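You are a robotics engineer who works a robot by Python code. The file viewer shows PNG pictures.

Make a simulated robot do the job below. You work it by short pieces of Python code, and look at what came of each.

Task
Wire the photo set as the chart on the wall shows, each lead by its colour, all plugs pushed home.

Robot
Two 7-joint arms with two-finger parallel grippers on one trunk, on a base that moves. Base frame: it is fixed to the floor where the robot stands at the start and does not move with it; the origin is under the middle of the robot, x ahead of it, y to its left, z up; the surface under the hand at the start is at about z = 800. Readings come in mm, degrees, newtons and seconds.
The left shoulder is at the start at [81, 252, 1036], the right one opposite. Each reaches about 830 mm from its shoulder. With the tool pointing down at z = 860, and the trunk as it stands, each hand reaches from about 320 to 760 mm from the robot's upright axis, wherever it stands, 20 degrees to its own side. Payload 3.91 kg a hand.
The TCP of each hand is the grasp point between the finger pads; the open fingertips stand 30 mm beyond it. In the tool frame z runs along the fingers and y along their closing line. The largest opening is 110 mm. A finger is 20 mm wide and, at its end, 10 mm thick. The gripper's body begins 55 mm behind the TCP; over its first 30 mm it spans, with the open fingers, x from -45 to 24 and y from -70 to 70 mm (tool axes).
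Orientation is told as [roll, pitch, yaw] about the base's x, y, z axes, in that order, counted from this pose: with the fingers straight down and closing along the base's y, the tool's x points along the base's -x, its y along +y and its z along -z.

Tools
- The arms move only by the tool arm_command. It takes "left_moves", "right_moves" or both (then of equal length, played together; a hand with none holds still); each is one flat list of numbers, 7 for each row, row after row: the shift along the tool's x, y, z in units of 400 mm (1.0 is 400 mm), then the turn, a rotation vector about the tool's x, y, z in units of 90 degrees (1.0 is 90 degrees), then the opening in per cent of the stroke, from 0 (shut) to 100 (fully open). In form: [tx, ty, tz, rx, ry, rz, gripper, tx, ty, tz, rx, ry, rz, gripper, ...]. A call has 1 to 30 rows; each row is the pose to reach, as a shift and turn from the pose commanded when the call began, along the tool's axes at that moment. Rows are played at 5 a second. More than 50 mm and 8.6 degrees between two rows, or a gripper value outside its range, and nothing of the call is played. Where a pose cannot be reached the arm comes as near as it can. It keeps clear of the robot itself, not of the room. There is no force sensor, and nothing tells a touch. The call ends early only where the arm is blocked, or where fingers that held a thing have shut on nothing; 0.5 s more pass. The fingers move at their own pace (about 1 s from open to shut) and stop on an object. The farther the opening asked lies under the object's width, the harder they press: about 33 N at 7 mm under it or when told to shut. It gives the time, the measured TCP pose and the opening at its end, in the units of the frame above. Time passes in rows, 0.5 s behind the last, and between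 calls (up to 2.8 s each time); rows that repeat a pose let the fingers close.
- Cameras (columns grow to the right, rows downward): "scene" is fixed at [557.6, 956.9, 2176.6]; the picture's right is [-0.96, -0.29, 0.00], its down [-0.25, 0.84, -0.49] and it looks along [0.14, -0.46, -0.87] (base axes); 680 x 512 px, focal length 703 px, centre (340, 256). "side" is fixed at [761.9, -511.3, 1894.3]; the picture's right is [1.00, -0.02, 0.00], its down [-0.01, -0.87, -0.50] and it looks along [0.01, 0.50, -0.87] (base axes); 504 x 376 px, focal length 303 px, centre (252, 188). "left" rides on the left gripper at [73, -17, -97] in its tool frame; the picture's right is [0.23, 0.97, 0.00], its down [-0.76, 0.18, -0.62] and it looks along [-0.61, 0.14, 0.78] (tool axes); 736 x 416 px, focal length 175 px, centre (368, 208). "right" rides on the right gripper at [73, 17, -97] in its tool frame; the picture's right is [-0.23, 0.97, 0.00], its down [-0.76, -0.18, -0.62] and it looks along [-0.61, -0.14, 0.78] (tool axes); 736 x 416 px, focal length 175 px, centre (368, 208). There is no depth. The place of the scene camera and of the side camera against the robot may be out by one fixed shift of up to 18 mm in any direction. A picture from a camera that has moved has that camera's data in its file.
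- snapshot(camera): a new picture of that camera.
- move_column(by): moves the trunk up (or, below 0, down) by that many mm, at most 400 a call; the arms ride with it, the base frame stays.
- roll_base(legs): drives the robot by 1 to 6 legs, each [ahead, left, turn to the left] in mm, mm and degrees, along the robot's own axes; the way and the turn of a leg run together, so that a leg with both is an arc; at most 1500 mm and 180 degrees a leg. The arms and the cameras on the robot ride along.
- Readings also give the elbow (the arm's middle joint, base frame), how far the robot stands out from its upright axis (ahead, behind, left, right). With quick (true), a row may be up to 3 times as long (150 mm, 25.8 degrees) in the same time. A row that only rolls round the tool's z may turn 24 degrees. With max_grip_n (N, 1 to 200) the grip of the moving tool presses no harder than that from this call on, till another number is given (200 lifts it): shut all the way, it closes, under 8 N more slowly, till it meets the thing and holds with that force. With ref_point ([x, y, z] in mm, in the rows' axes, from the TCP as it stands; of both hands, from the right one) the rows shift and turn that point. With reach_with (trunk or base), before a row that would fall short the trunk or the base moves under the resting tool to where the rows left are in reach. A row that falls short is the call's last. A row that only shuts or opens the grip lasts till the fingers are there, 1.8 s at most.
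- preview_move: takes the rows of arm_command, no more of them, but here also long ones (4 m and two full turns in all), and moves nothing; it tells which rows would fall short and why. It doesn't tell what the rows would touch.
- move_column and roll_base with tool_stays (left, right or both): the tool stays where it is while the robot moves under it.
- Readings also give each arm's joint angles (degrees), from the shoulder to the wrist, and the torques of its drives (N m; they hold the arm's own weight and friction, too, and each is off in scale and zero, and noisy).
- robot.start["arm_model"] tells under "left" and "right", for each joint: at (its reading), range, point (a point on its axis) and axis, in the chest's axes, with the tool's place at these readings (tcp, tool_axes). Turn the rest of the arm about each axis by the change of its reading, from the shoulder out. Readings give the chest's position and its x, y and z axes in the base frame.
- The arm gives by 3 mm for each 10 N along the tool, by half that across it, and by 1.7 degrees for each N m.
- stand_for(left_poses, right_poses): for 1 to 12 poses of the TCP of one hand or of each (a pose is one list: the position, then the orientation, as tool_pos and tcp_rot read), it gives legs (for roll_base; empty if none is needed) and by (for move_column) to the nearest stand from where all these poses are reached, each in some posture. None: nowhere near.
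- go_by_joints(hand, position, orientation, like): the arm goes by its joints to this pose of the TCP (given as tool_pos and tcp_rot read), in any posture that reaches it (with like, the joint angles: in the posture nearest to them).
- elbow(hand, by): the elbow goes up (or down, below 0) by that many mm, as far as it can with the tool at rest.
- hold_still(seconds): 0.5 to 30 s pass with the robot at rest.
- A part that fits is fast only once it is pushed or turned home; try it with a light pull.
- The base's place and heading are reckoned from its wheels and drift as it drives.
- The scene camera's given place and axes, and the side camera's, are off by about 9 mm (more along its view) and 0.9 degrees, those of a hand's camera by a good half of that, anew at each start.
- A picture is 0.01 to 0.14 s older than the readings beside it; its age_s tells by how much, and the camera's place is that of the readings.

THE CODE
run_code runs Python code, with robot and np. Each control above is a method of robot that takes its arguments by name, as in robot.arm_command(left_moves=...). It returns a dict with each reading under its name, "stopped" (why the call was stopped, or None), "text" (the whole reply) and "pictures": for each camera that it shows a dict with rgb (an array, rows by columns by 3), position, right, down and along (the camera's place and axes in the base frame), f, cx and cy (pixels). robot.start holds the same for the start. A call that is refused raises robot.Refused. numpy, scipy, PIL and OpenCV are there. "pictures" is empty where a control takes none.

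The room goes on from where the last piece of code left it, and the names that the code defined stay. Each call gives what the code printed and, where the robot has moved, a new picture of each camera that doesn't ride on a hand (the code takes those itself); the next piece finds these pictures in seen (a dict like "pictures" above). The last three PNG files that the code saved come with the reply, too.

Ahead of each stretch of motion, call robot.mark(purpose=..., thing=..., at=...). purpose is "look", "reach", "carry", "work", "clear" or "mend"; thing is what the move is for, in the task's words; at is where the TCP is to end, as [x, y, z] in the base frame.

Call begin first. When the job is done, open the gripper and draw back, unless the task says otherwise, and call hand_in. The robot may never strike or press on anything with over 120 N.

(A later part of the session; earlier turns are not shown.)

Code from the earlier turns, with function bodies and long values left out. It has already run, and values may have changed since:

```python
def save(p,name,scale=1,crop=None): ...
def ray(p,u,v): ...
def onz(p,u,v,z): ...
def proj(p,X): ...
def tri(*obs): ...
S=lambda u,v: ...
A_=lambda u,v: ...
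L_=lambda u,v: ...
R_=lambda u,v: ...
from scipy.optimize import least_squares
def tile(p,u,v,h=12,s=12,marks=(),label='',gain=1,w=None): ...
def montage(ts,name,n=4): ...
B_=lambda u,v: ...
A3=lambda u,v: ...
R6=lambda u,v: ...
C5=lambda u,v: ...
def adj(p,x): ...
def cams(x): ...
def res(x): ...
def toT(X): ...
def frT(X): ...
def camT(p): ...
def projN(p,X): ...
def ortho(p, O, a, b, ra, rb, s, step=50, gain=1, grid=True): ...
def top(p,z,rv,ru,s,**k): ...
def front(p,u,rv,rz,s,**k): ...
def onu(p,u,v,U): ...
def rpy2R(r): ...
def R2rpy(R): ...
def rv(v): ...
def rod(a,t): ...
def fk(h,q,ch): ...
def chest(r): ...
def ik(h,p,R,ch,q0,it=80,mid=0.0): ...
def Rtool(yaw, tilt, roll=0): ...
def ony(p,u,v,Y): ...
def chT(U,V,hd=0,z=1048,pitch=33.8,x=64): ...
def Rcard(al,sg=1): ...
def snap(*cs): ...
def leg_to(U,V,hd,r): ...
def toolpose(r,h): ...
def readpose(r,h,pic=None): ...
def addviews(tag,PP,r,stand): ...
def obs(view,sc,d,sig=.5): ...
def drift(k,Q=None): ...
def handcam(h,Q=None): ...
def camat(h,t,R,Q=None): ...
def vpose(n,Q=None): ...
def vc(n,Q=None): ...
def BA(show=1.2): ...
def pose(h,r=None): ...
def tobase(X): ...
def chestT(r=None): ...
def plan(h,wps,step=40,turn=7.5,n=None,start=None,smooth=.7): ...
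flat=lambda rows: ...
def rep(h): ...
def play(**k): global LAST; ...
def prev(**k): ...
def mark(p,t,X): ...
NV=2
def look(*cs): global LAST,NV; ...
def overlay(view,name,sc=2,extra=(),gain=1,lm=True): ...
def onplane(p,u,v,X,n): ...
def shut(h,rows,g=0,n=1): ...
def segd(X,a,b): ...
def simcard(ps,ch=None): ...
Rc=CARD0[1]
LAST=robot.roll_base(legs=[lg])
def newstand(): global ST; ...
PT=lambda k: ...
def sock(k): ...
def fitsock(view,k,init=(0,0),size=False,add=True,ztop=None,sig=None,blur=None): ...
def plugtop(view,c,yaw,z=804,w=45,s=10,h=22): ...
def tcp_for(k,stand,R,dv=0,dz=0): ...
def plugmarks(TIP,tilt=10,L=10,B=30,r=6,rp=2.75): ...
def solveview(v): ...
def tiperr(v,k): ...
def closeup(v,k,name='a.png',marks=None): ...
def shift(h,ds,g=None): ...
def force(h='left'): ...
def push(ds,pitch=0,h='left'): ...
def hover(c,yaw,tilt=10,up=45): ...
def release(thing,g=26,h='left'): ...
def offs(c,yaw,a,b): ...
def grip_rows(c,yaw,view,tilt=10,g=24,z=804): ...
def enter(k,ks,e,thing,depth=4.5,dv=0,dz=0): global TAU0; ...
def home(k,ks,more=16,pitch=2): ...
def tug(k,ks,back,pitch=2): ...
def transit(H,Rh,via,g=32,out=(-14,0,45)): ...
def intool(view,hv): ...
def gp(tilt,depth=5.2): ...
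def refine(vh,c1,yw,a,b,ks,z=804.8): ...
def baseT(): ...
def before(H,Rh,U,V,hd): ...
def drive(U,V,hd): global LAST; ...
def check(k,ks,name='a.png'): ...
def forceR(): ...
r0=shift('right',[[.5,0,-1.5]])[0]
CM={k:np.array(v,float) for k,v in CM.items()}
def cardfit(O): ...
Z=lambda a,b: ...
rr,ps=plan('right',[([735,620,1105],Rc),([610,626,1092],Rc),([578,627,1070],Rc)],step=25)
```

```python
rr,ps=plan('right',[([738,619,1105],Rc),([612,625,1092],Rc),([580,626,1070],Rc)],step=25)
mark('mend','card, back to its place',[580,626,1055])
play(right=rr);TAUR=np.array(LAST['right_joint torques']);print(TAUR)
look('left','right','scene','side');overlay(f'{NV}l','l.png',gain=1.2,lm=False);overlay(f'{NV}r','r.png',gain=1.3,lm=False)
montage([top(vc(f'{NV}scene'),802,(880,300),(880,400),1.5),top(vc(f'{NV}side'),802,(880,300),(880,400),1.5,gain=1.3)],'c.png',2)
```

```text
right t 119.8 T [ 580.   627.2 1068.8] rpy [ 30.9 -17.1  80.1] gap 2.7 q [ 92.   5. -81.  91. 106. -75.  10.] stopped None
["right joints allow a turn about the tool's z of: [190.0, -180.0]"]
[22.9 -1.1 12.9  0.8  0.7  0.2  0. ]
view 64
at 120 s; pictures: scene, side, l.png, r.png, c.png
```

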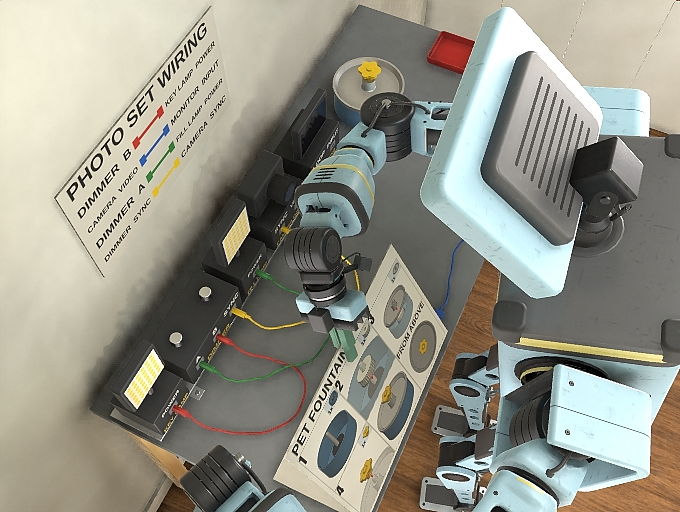

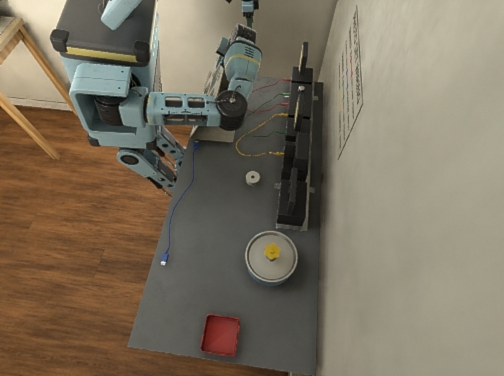

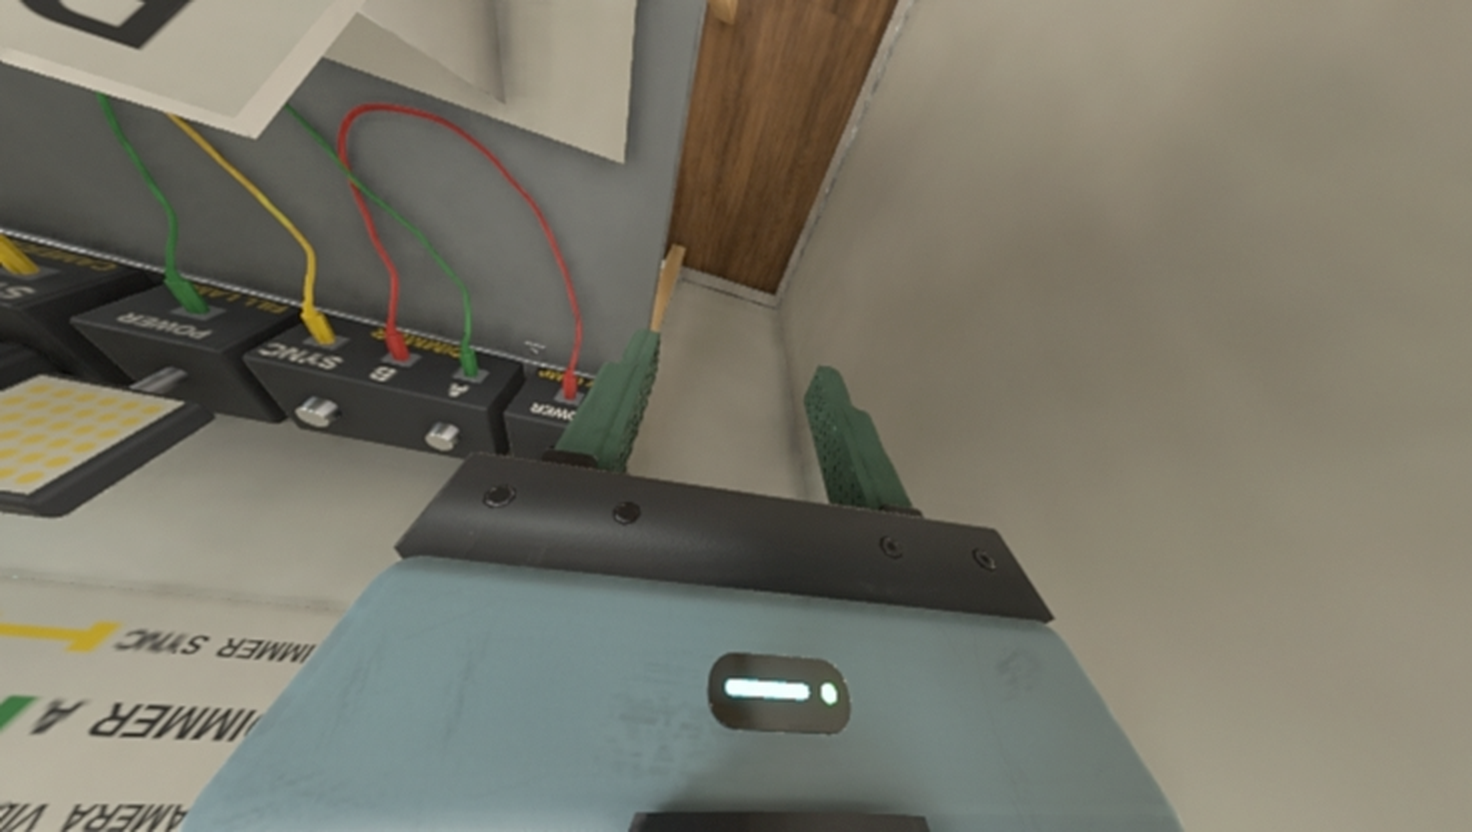

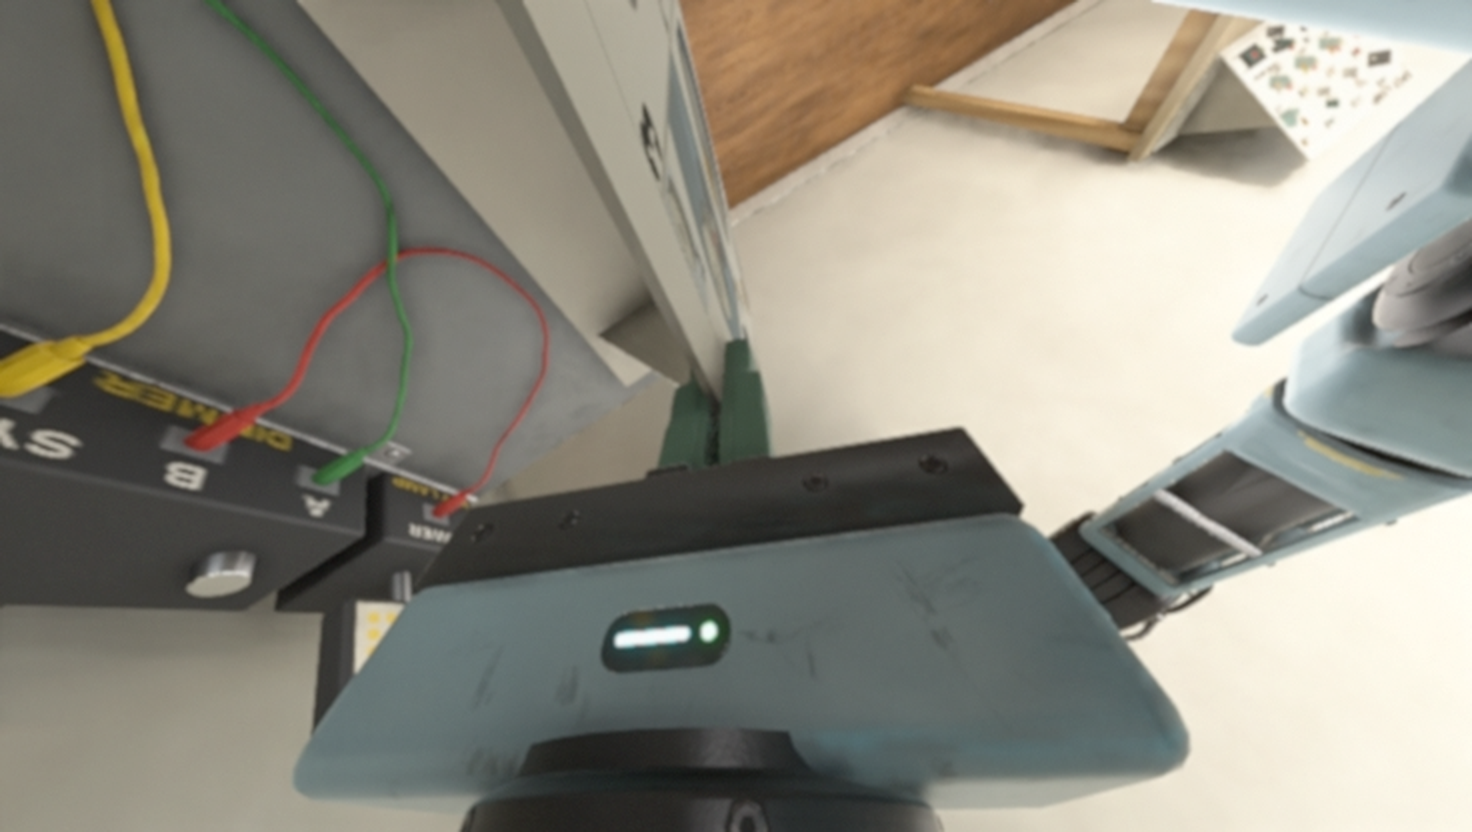

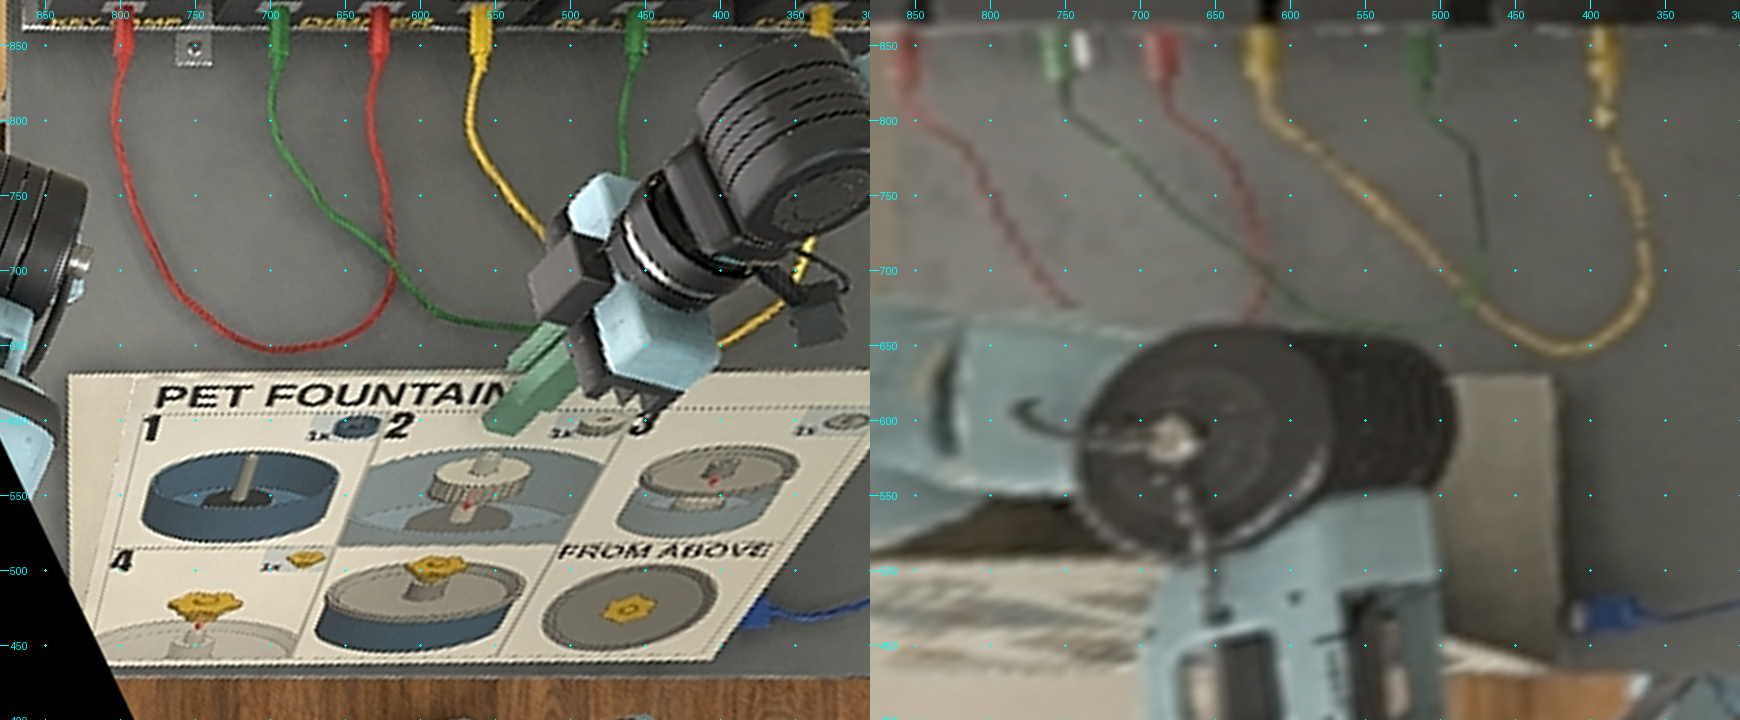

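```python
p,R=pose('right');Rs=rv([0,.6,0])@Rc
rows,_=plan('right',[([586,630,1055.2],Rs)],n=3)
play(right=rows);forceR()
mark('mend','card, back to its place',[760,627,1055])
play(right=shift('right',[[10*i,0,0] for i in range(1,7)]));forceR()
look('left','right','scene','side');overlay(f'{NV}l','l.png',gain=1.2,lm=False);overlay(f'{NV}r','r.png',gain=1.3,lm=False)
```

```text
right t 120.8 T [ 586.5  628.9 1055.4] rpy [ 32.2 -17.5  79.2] gap 2.7 q [ 90.   5. -81.  89. 106. -74.   8.] stopped None
["right joints allow a turn about the tool's z of: [190.0, -180.0]"]
dtau [-1.25, -0.22, -1.26, 0.53, -0.14, -0.06, 0.16] F [-0.5  0.  -3. ]
right t 122.3 T [ 644.9  628.3 1056.3] rpy [ 32.8 -17.3  79.2] gap 2.7 q [ 91.   4. -78.  76. 108. -80.  -3.] stopped None
["right joints allow a turn about the tool's z of: [200.0, -170.0]"]
dtau [1.73, -0.52, -2.11, 0.14, -0.49, -0.15, 0.08] F [ 0.8 -0.6 -1.4]
view 65
at 122 s; pictures: scene, side, l.png, r.png
```

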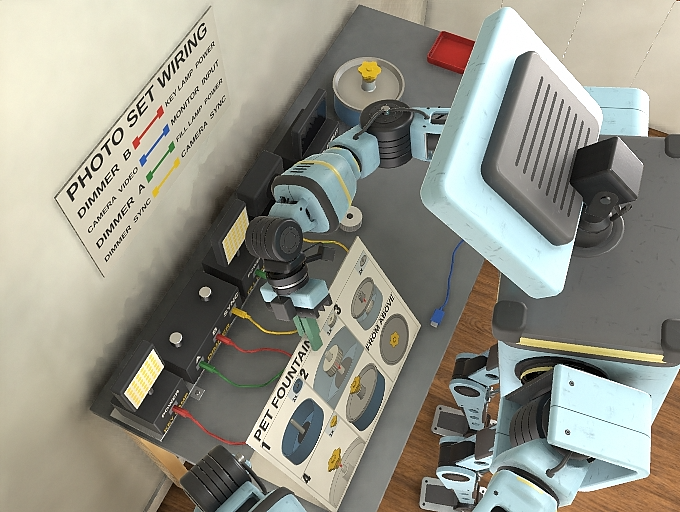

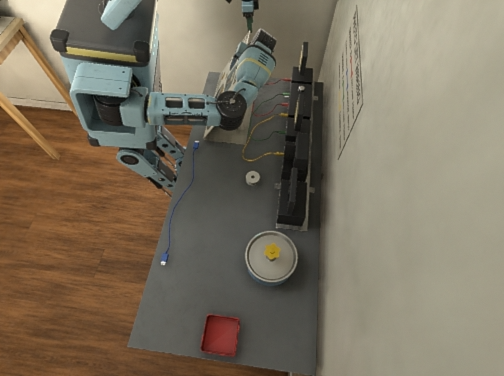

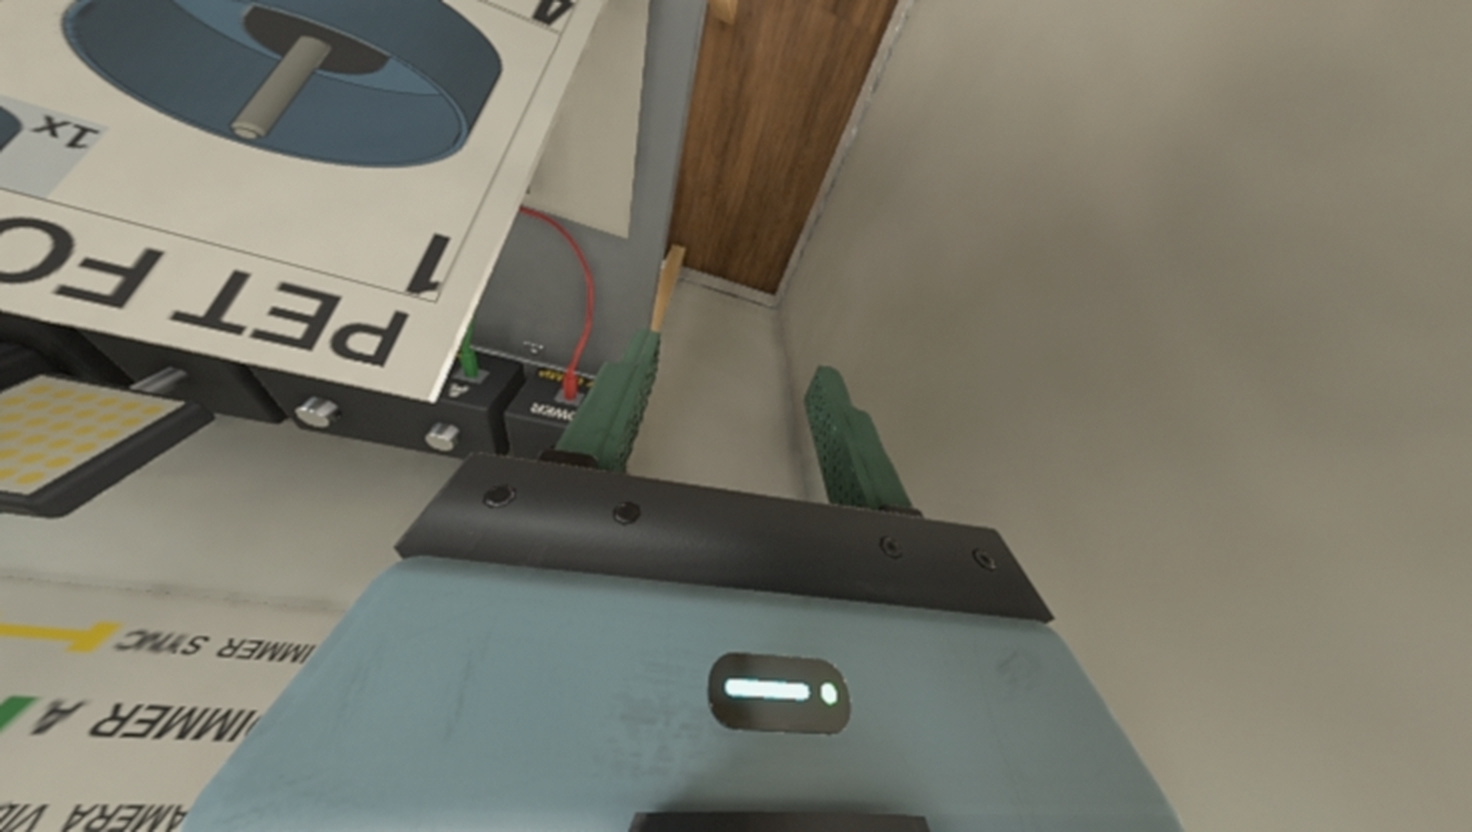

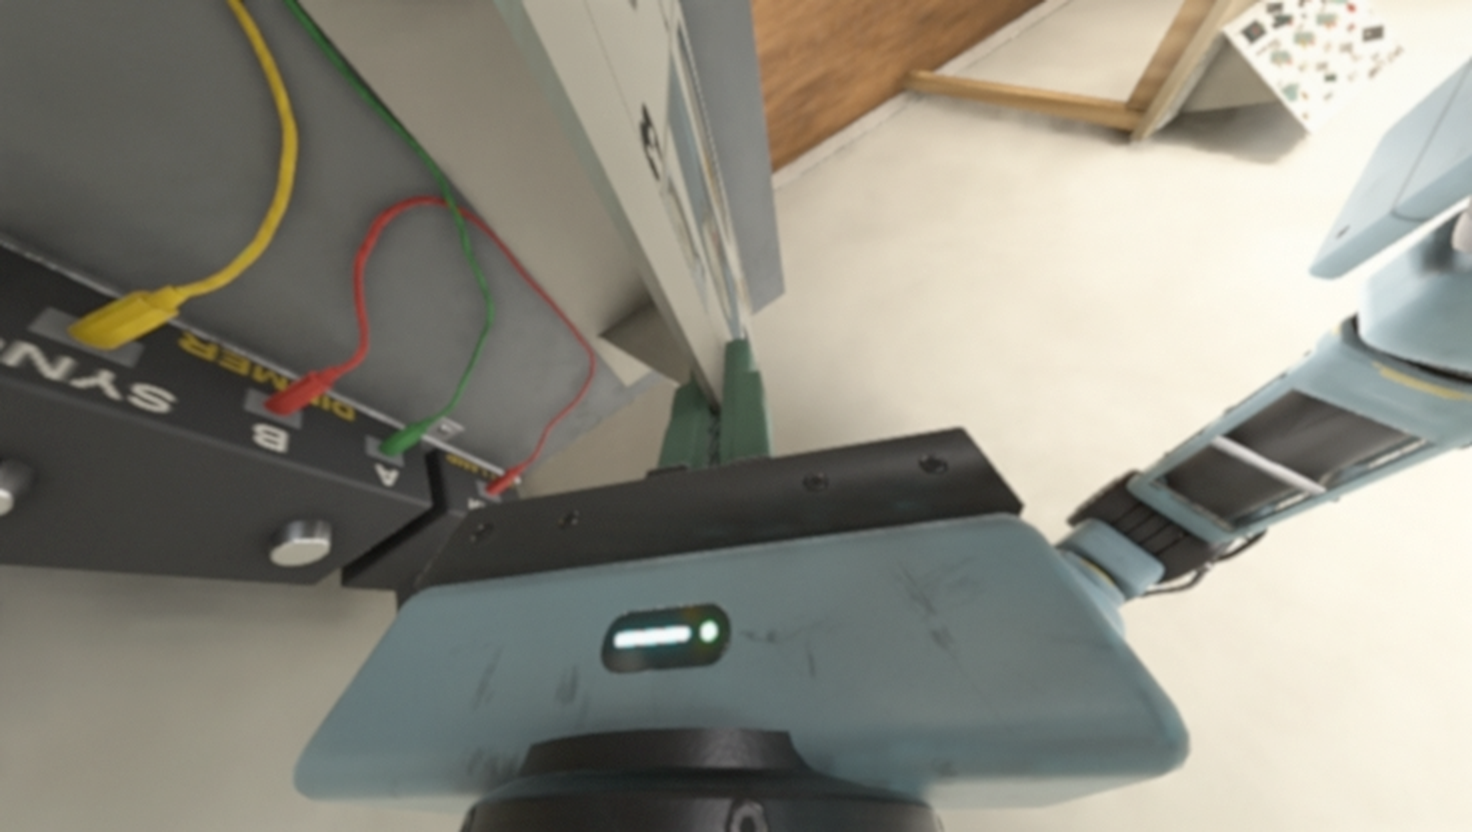

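```python
def slide(d,n,dz=0,dp=0,dv=0):
    p,R=pose('right')
    play(right=[list(R.T@(np.array([d,dv,dz])*i/n)/400)+list(R.T@np.array([0,dp*i/n,0])/90)+[0] for i in range(1,n+1)]);forceR()
    look('left','right','scene','side');overlay(f'{NV}l','l.png',gain=1.2,lm=False);overlay(f'{NV}r','r.png',gain=1.3,lm=False)
    top(vc(f'{NV}side'),802,(900,150),(880,560),2,gain=1.3).save('c.png')
slide(60,6,-.8,-.7)
```

```text
right t 124.0 T [ 704.8  628.3 1056. ] rpy [ 32.6 -17.4  79.5] gap 2.7 q [ 93.  -0. -78.  59. 110. -86. -15.] stopped None
["right joints allow a turn about the tool's z of: [200.0, -160.0]"]
dtau [2.31, 0.54, -4.52, -0.68, -1.05, -0.25, 0.19] F [ 1.7 -1.5 -3.1]
view 66
at 124 s; pictures: scene, side, l.png, r.png, c.png
```

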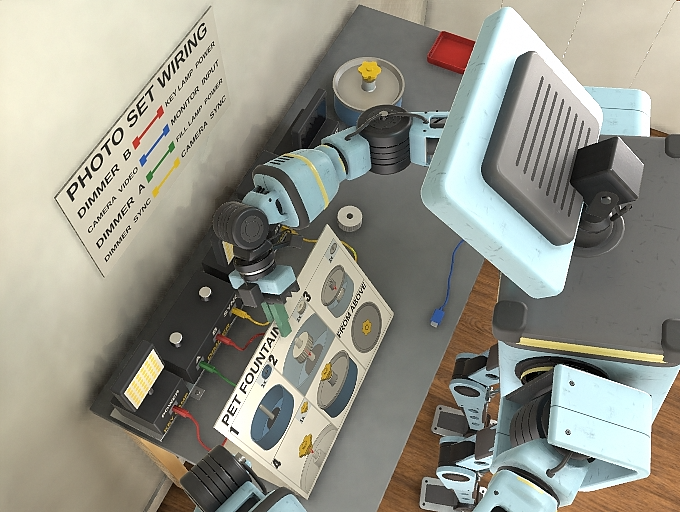

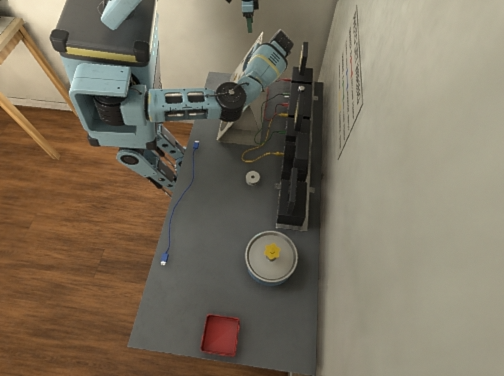

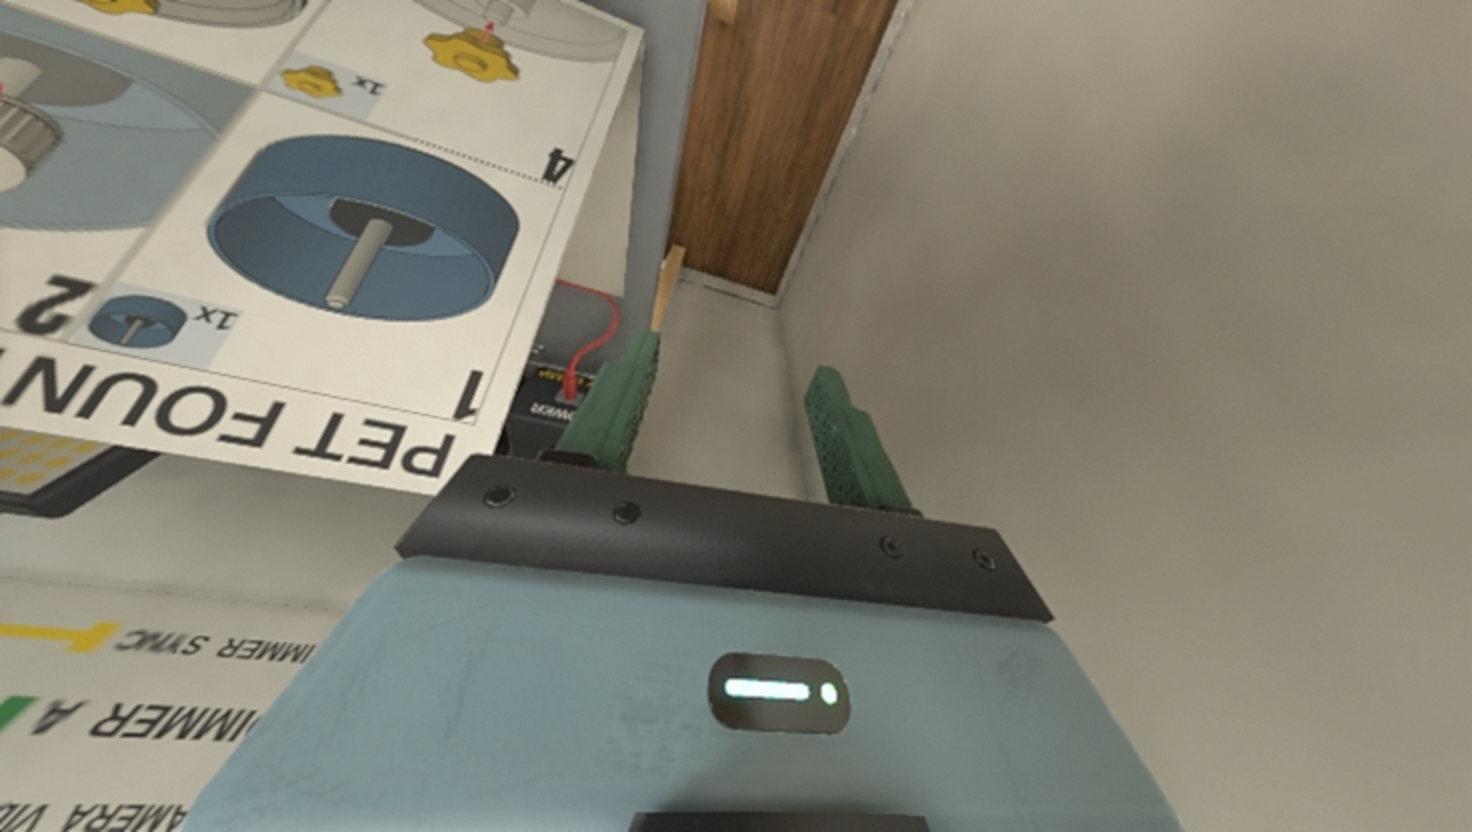

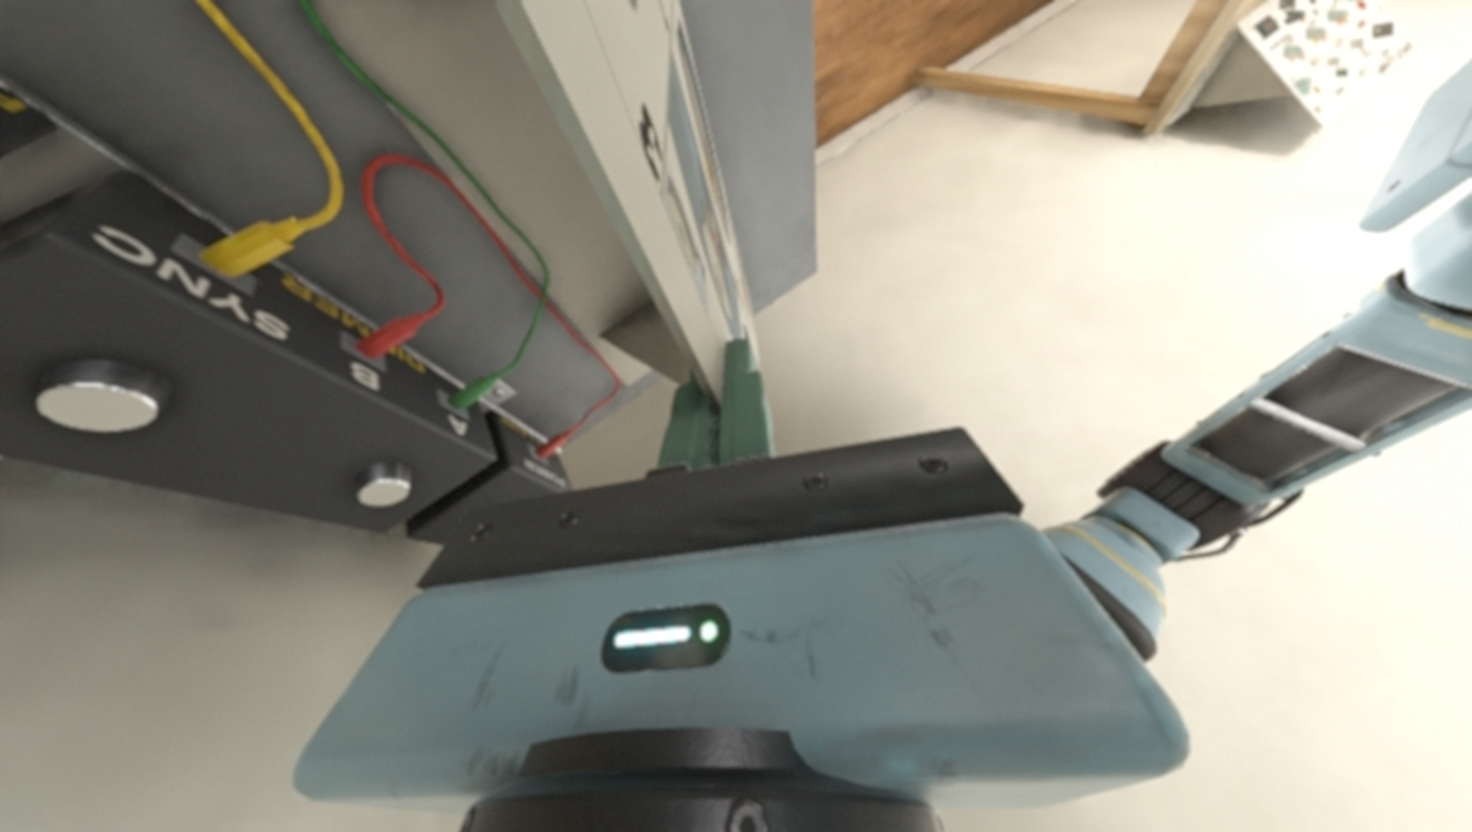

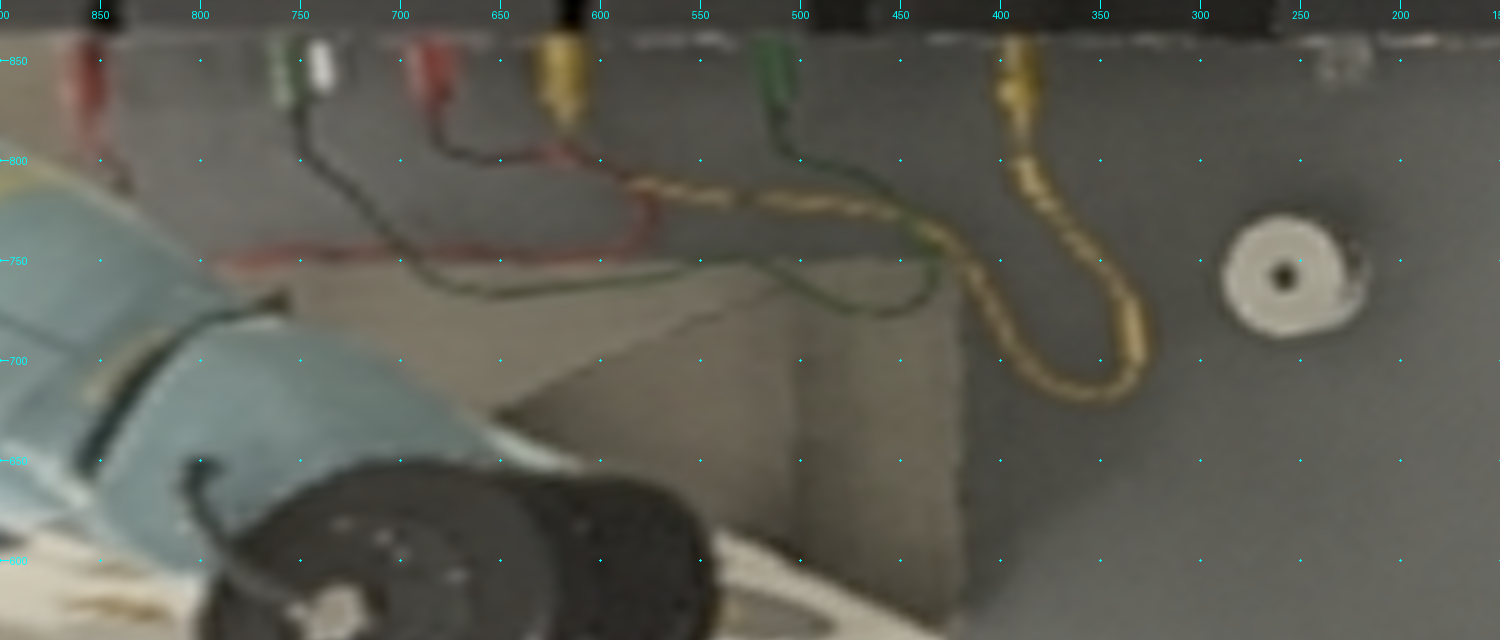

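```python
slide(56,7,-.3,-.8,-5)
```

```text
right t 125.8 T [ 762.3  624.2 1055.3] rpy [ 31.4 -17.7  79.5] gap 2.7 q [ 95.  -7. -76.  37. 110. -91. -28.] stopped None
["right joints allow a turn about the tool's z of: [200.0, -140.0]"]
dtau [5.37, 0.93, -5.89, 0.74, -0.54, -0.06, 0.11] F [ 1.5 -1.7  2.1]
view 67
at 126 s; pictures: scene, side, l.png, r.png, c.png
```

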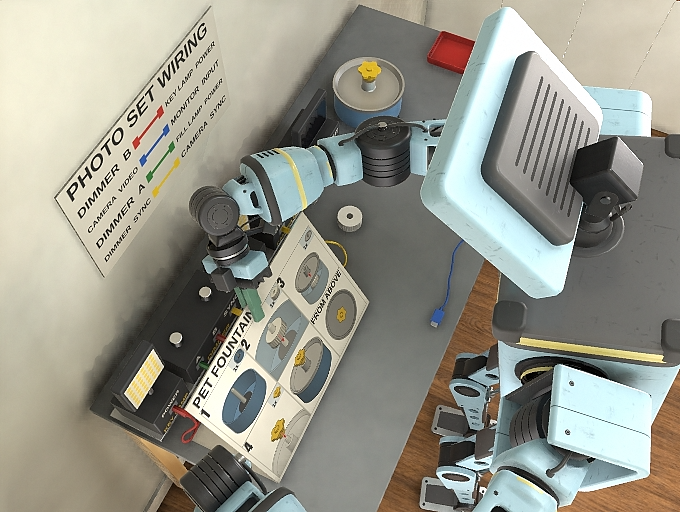

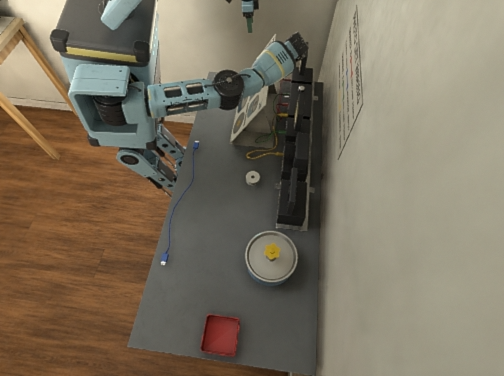

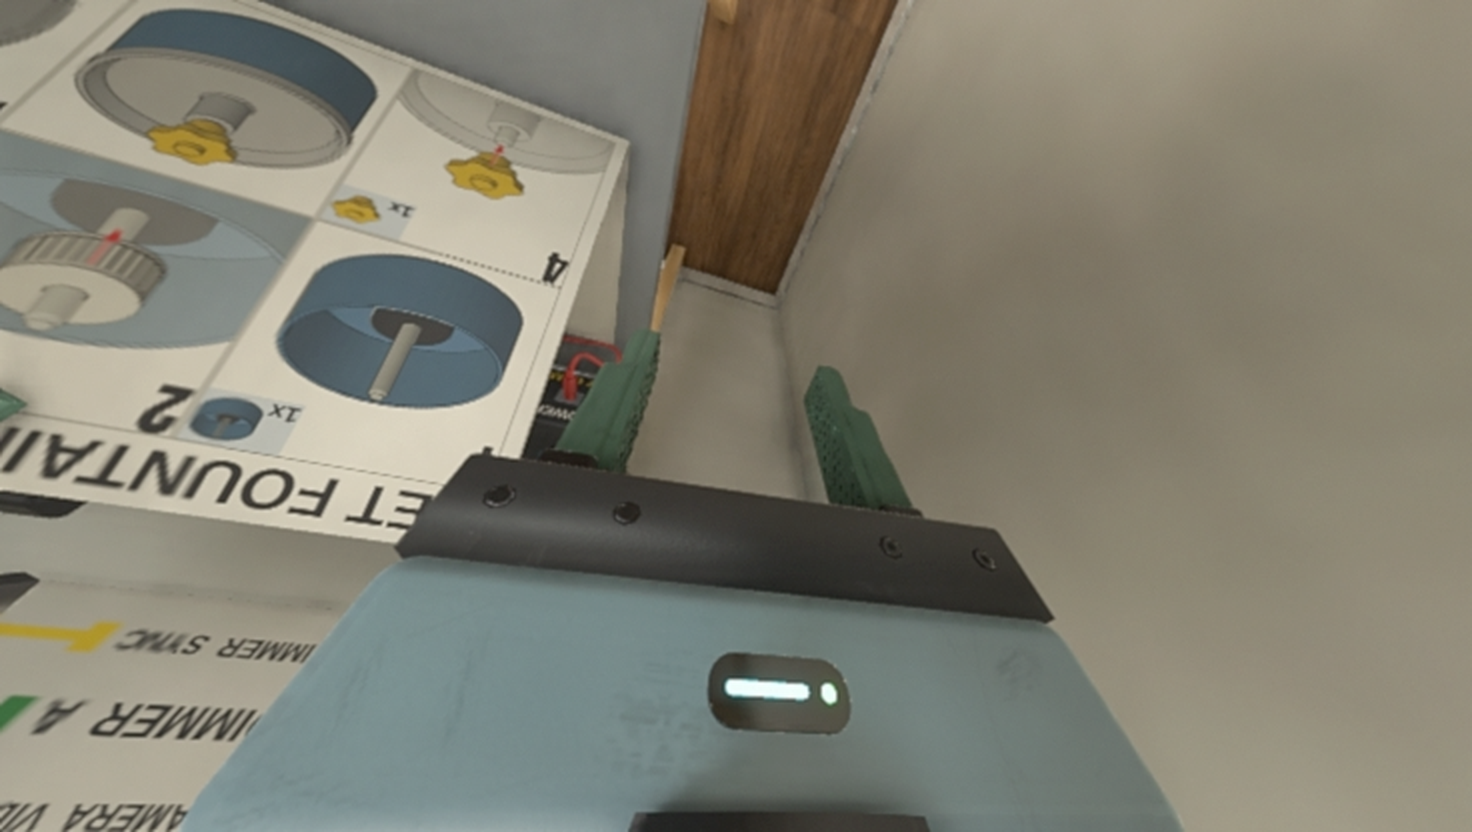

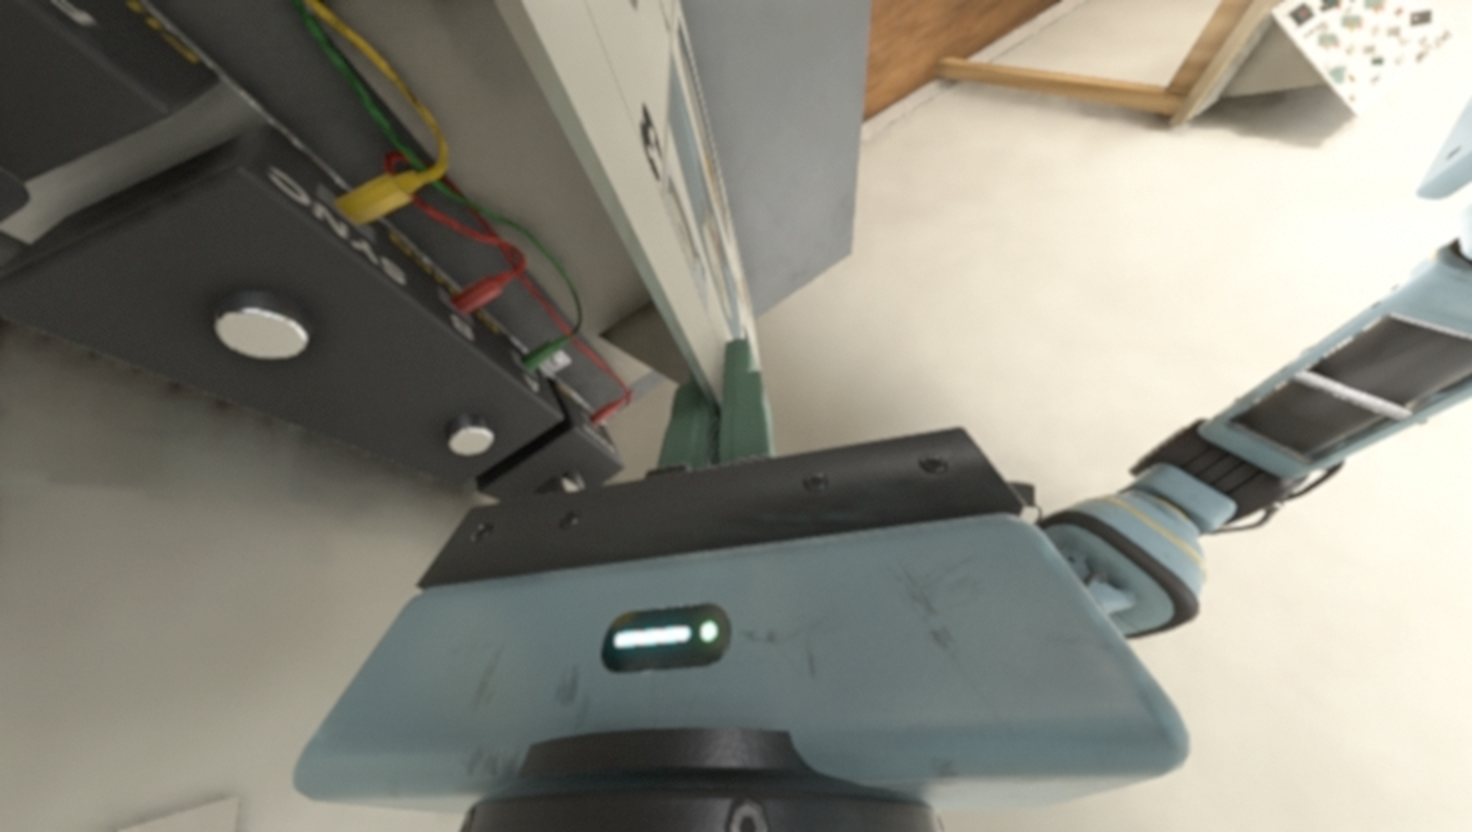

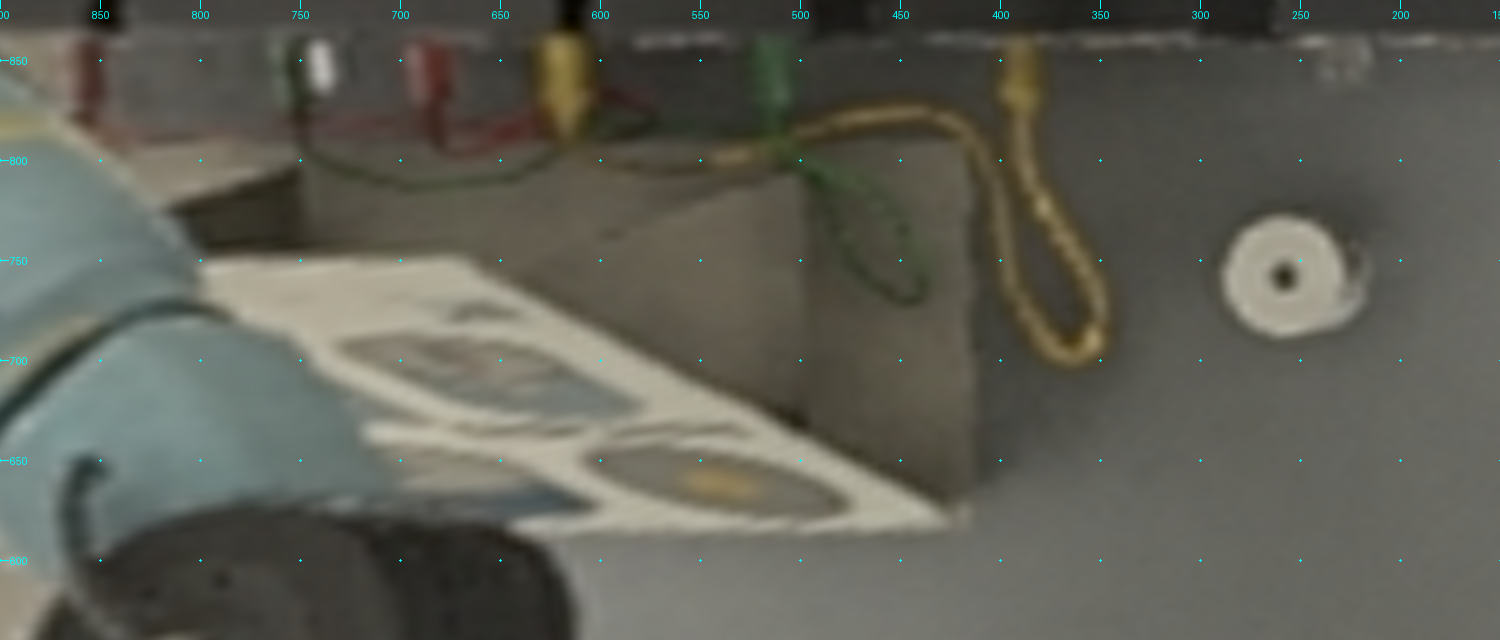

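```python
mark('clear','card',pose('right')[0])
play(right=[[0]*6+[g] for g in (14,28,45)])
look('scene','right','left','side')
save(vc(f'{NV}scene'),'a.png',4,(140,190,400,500))
overlay(f'{NV}r','b.png',sc=1.5,lm=False)
overlay(f'{NV}l','c.png',sc=1.5,lm=False)
```

```text
right t 127.2 T [ 762.7  623.6 1054.2] rpy [ 30.9 -17.6  79.9] gap 49.8 q [ 95.  -7. -76.  38. 109. -91. -28.] stopped None
["right joints allow a turn about the tool's z of: [200.0, -140.0]"]
view 68
at 127 s; pictures: scene, side, a.png, b.png, c.png
```

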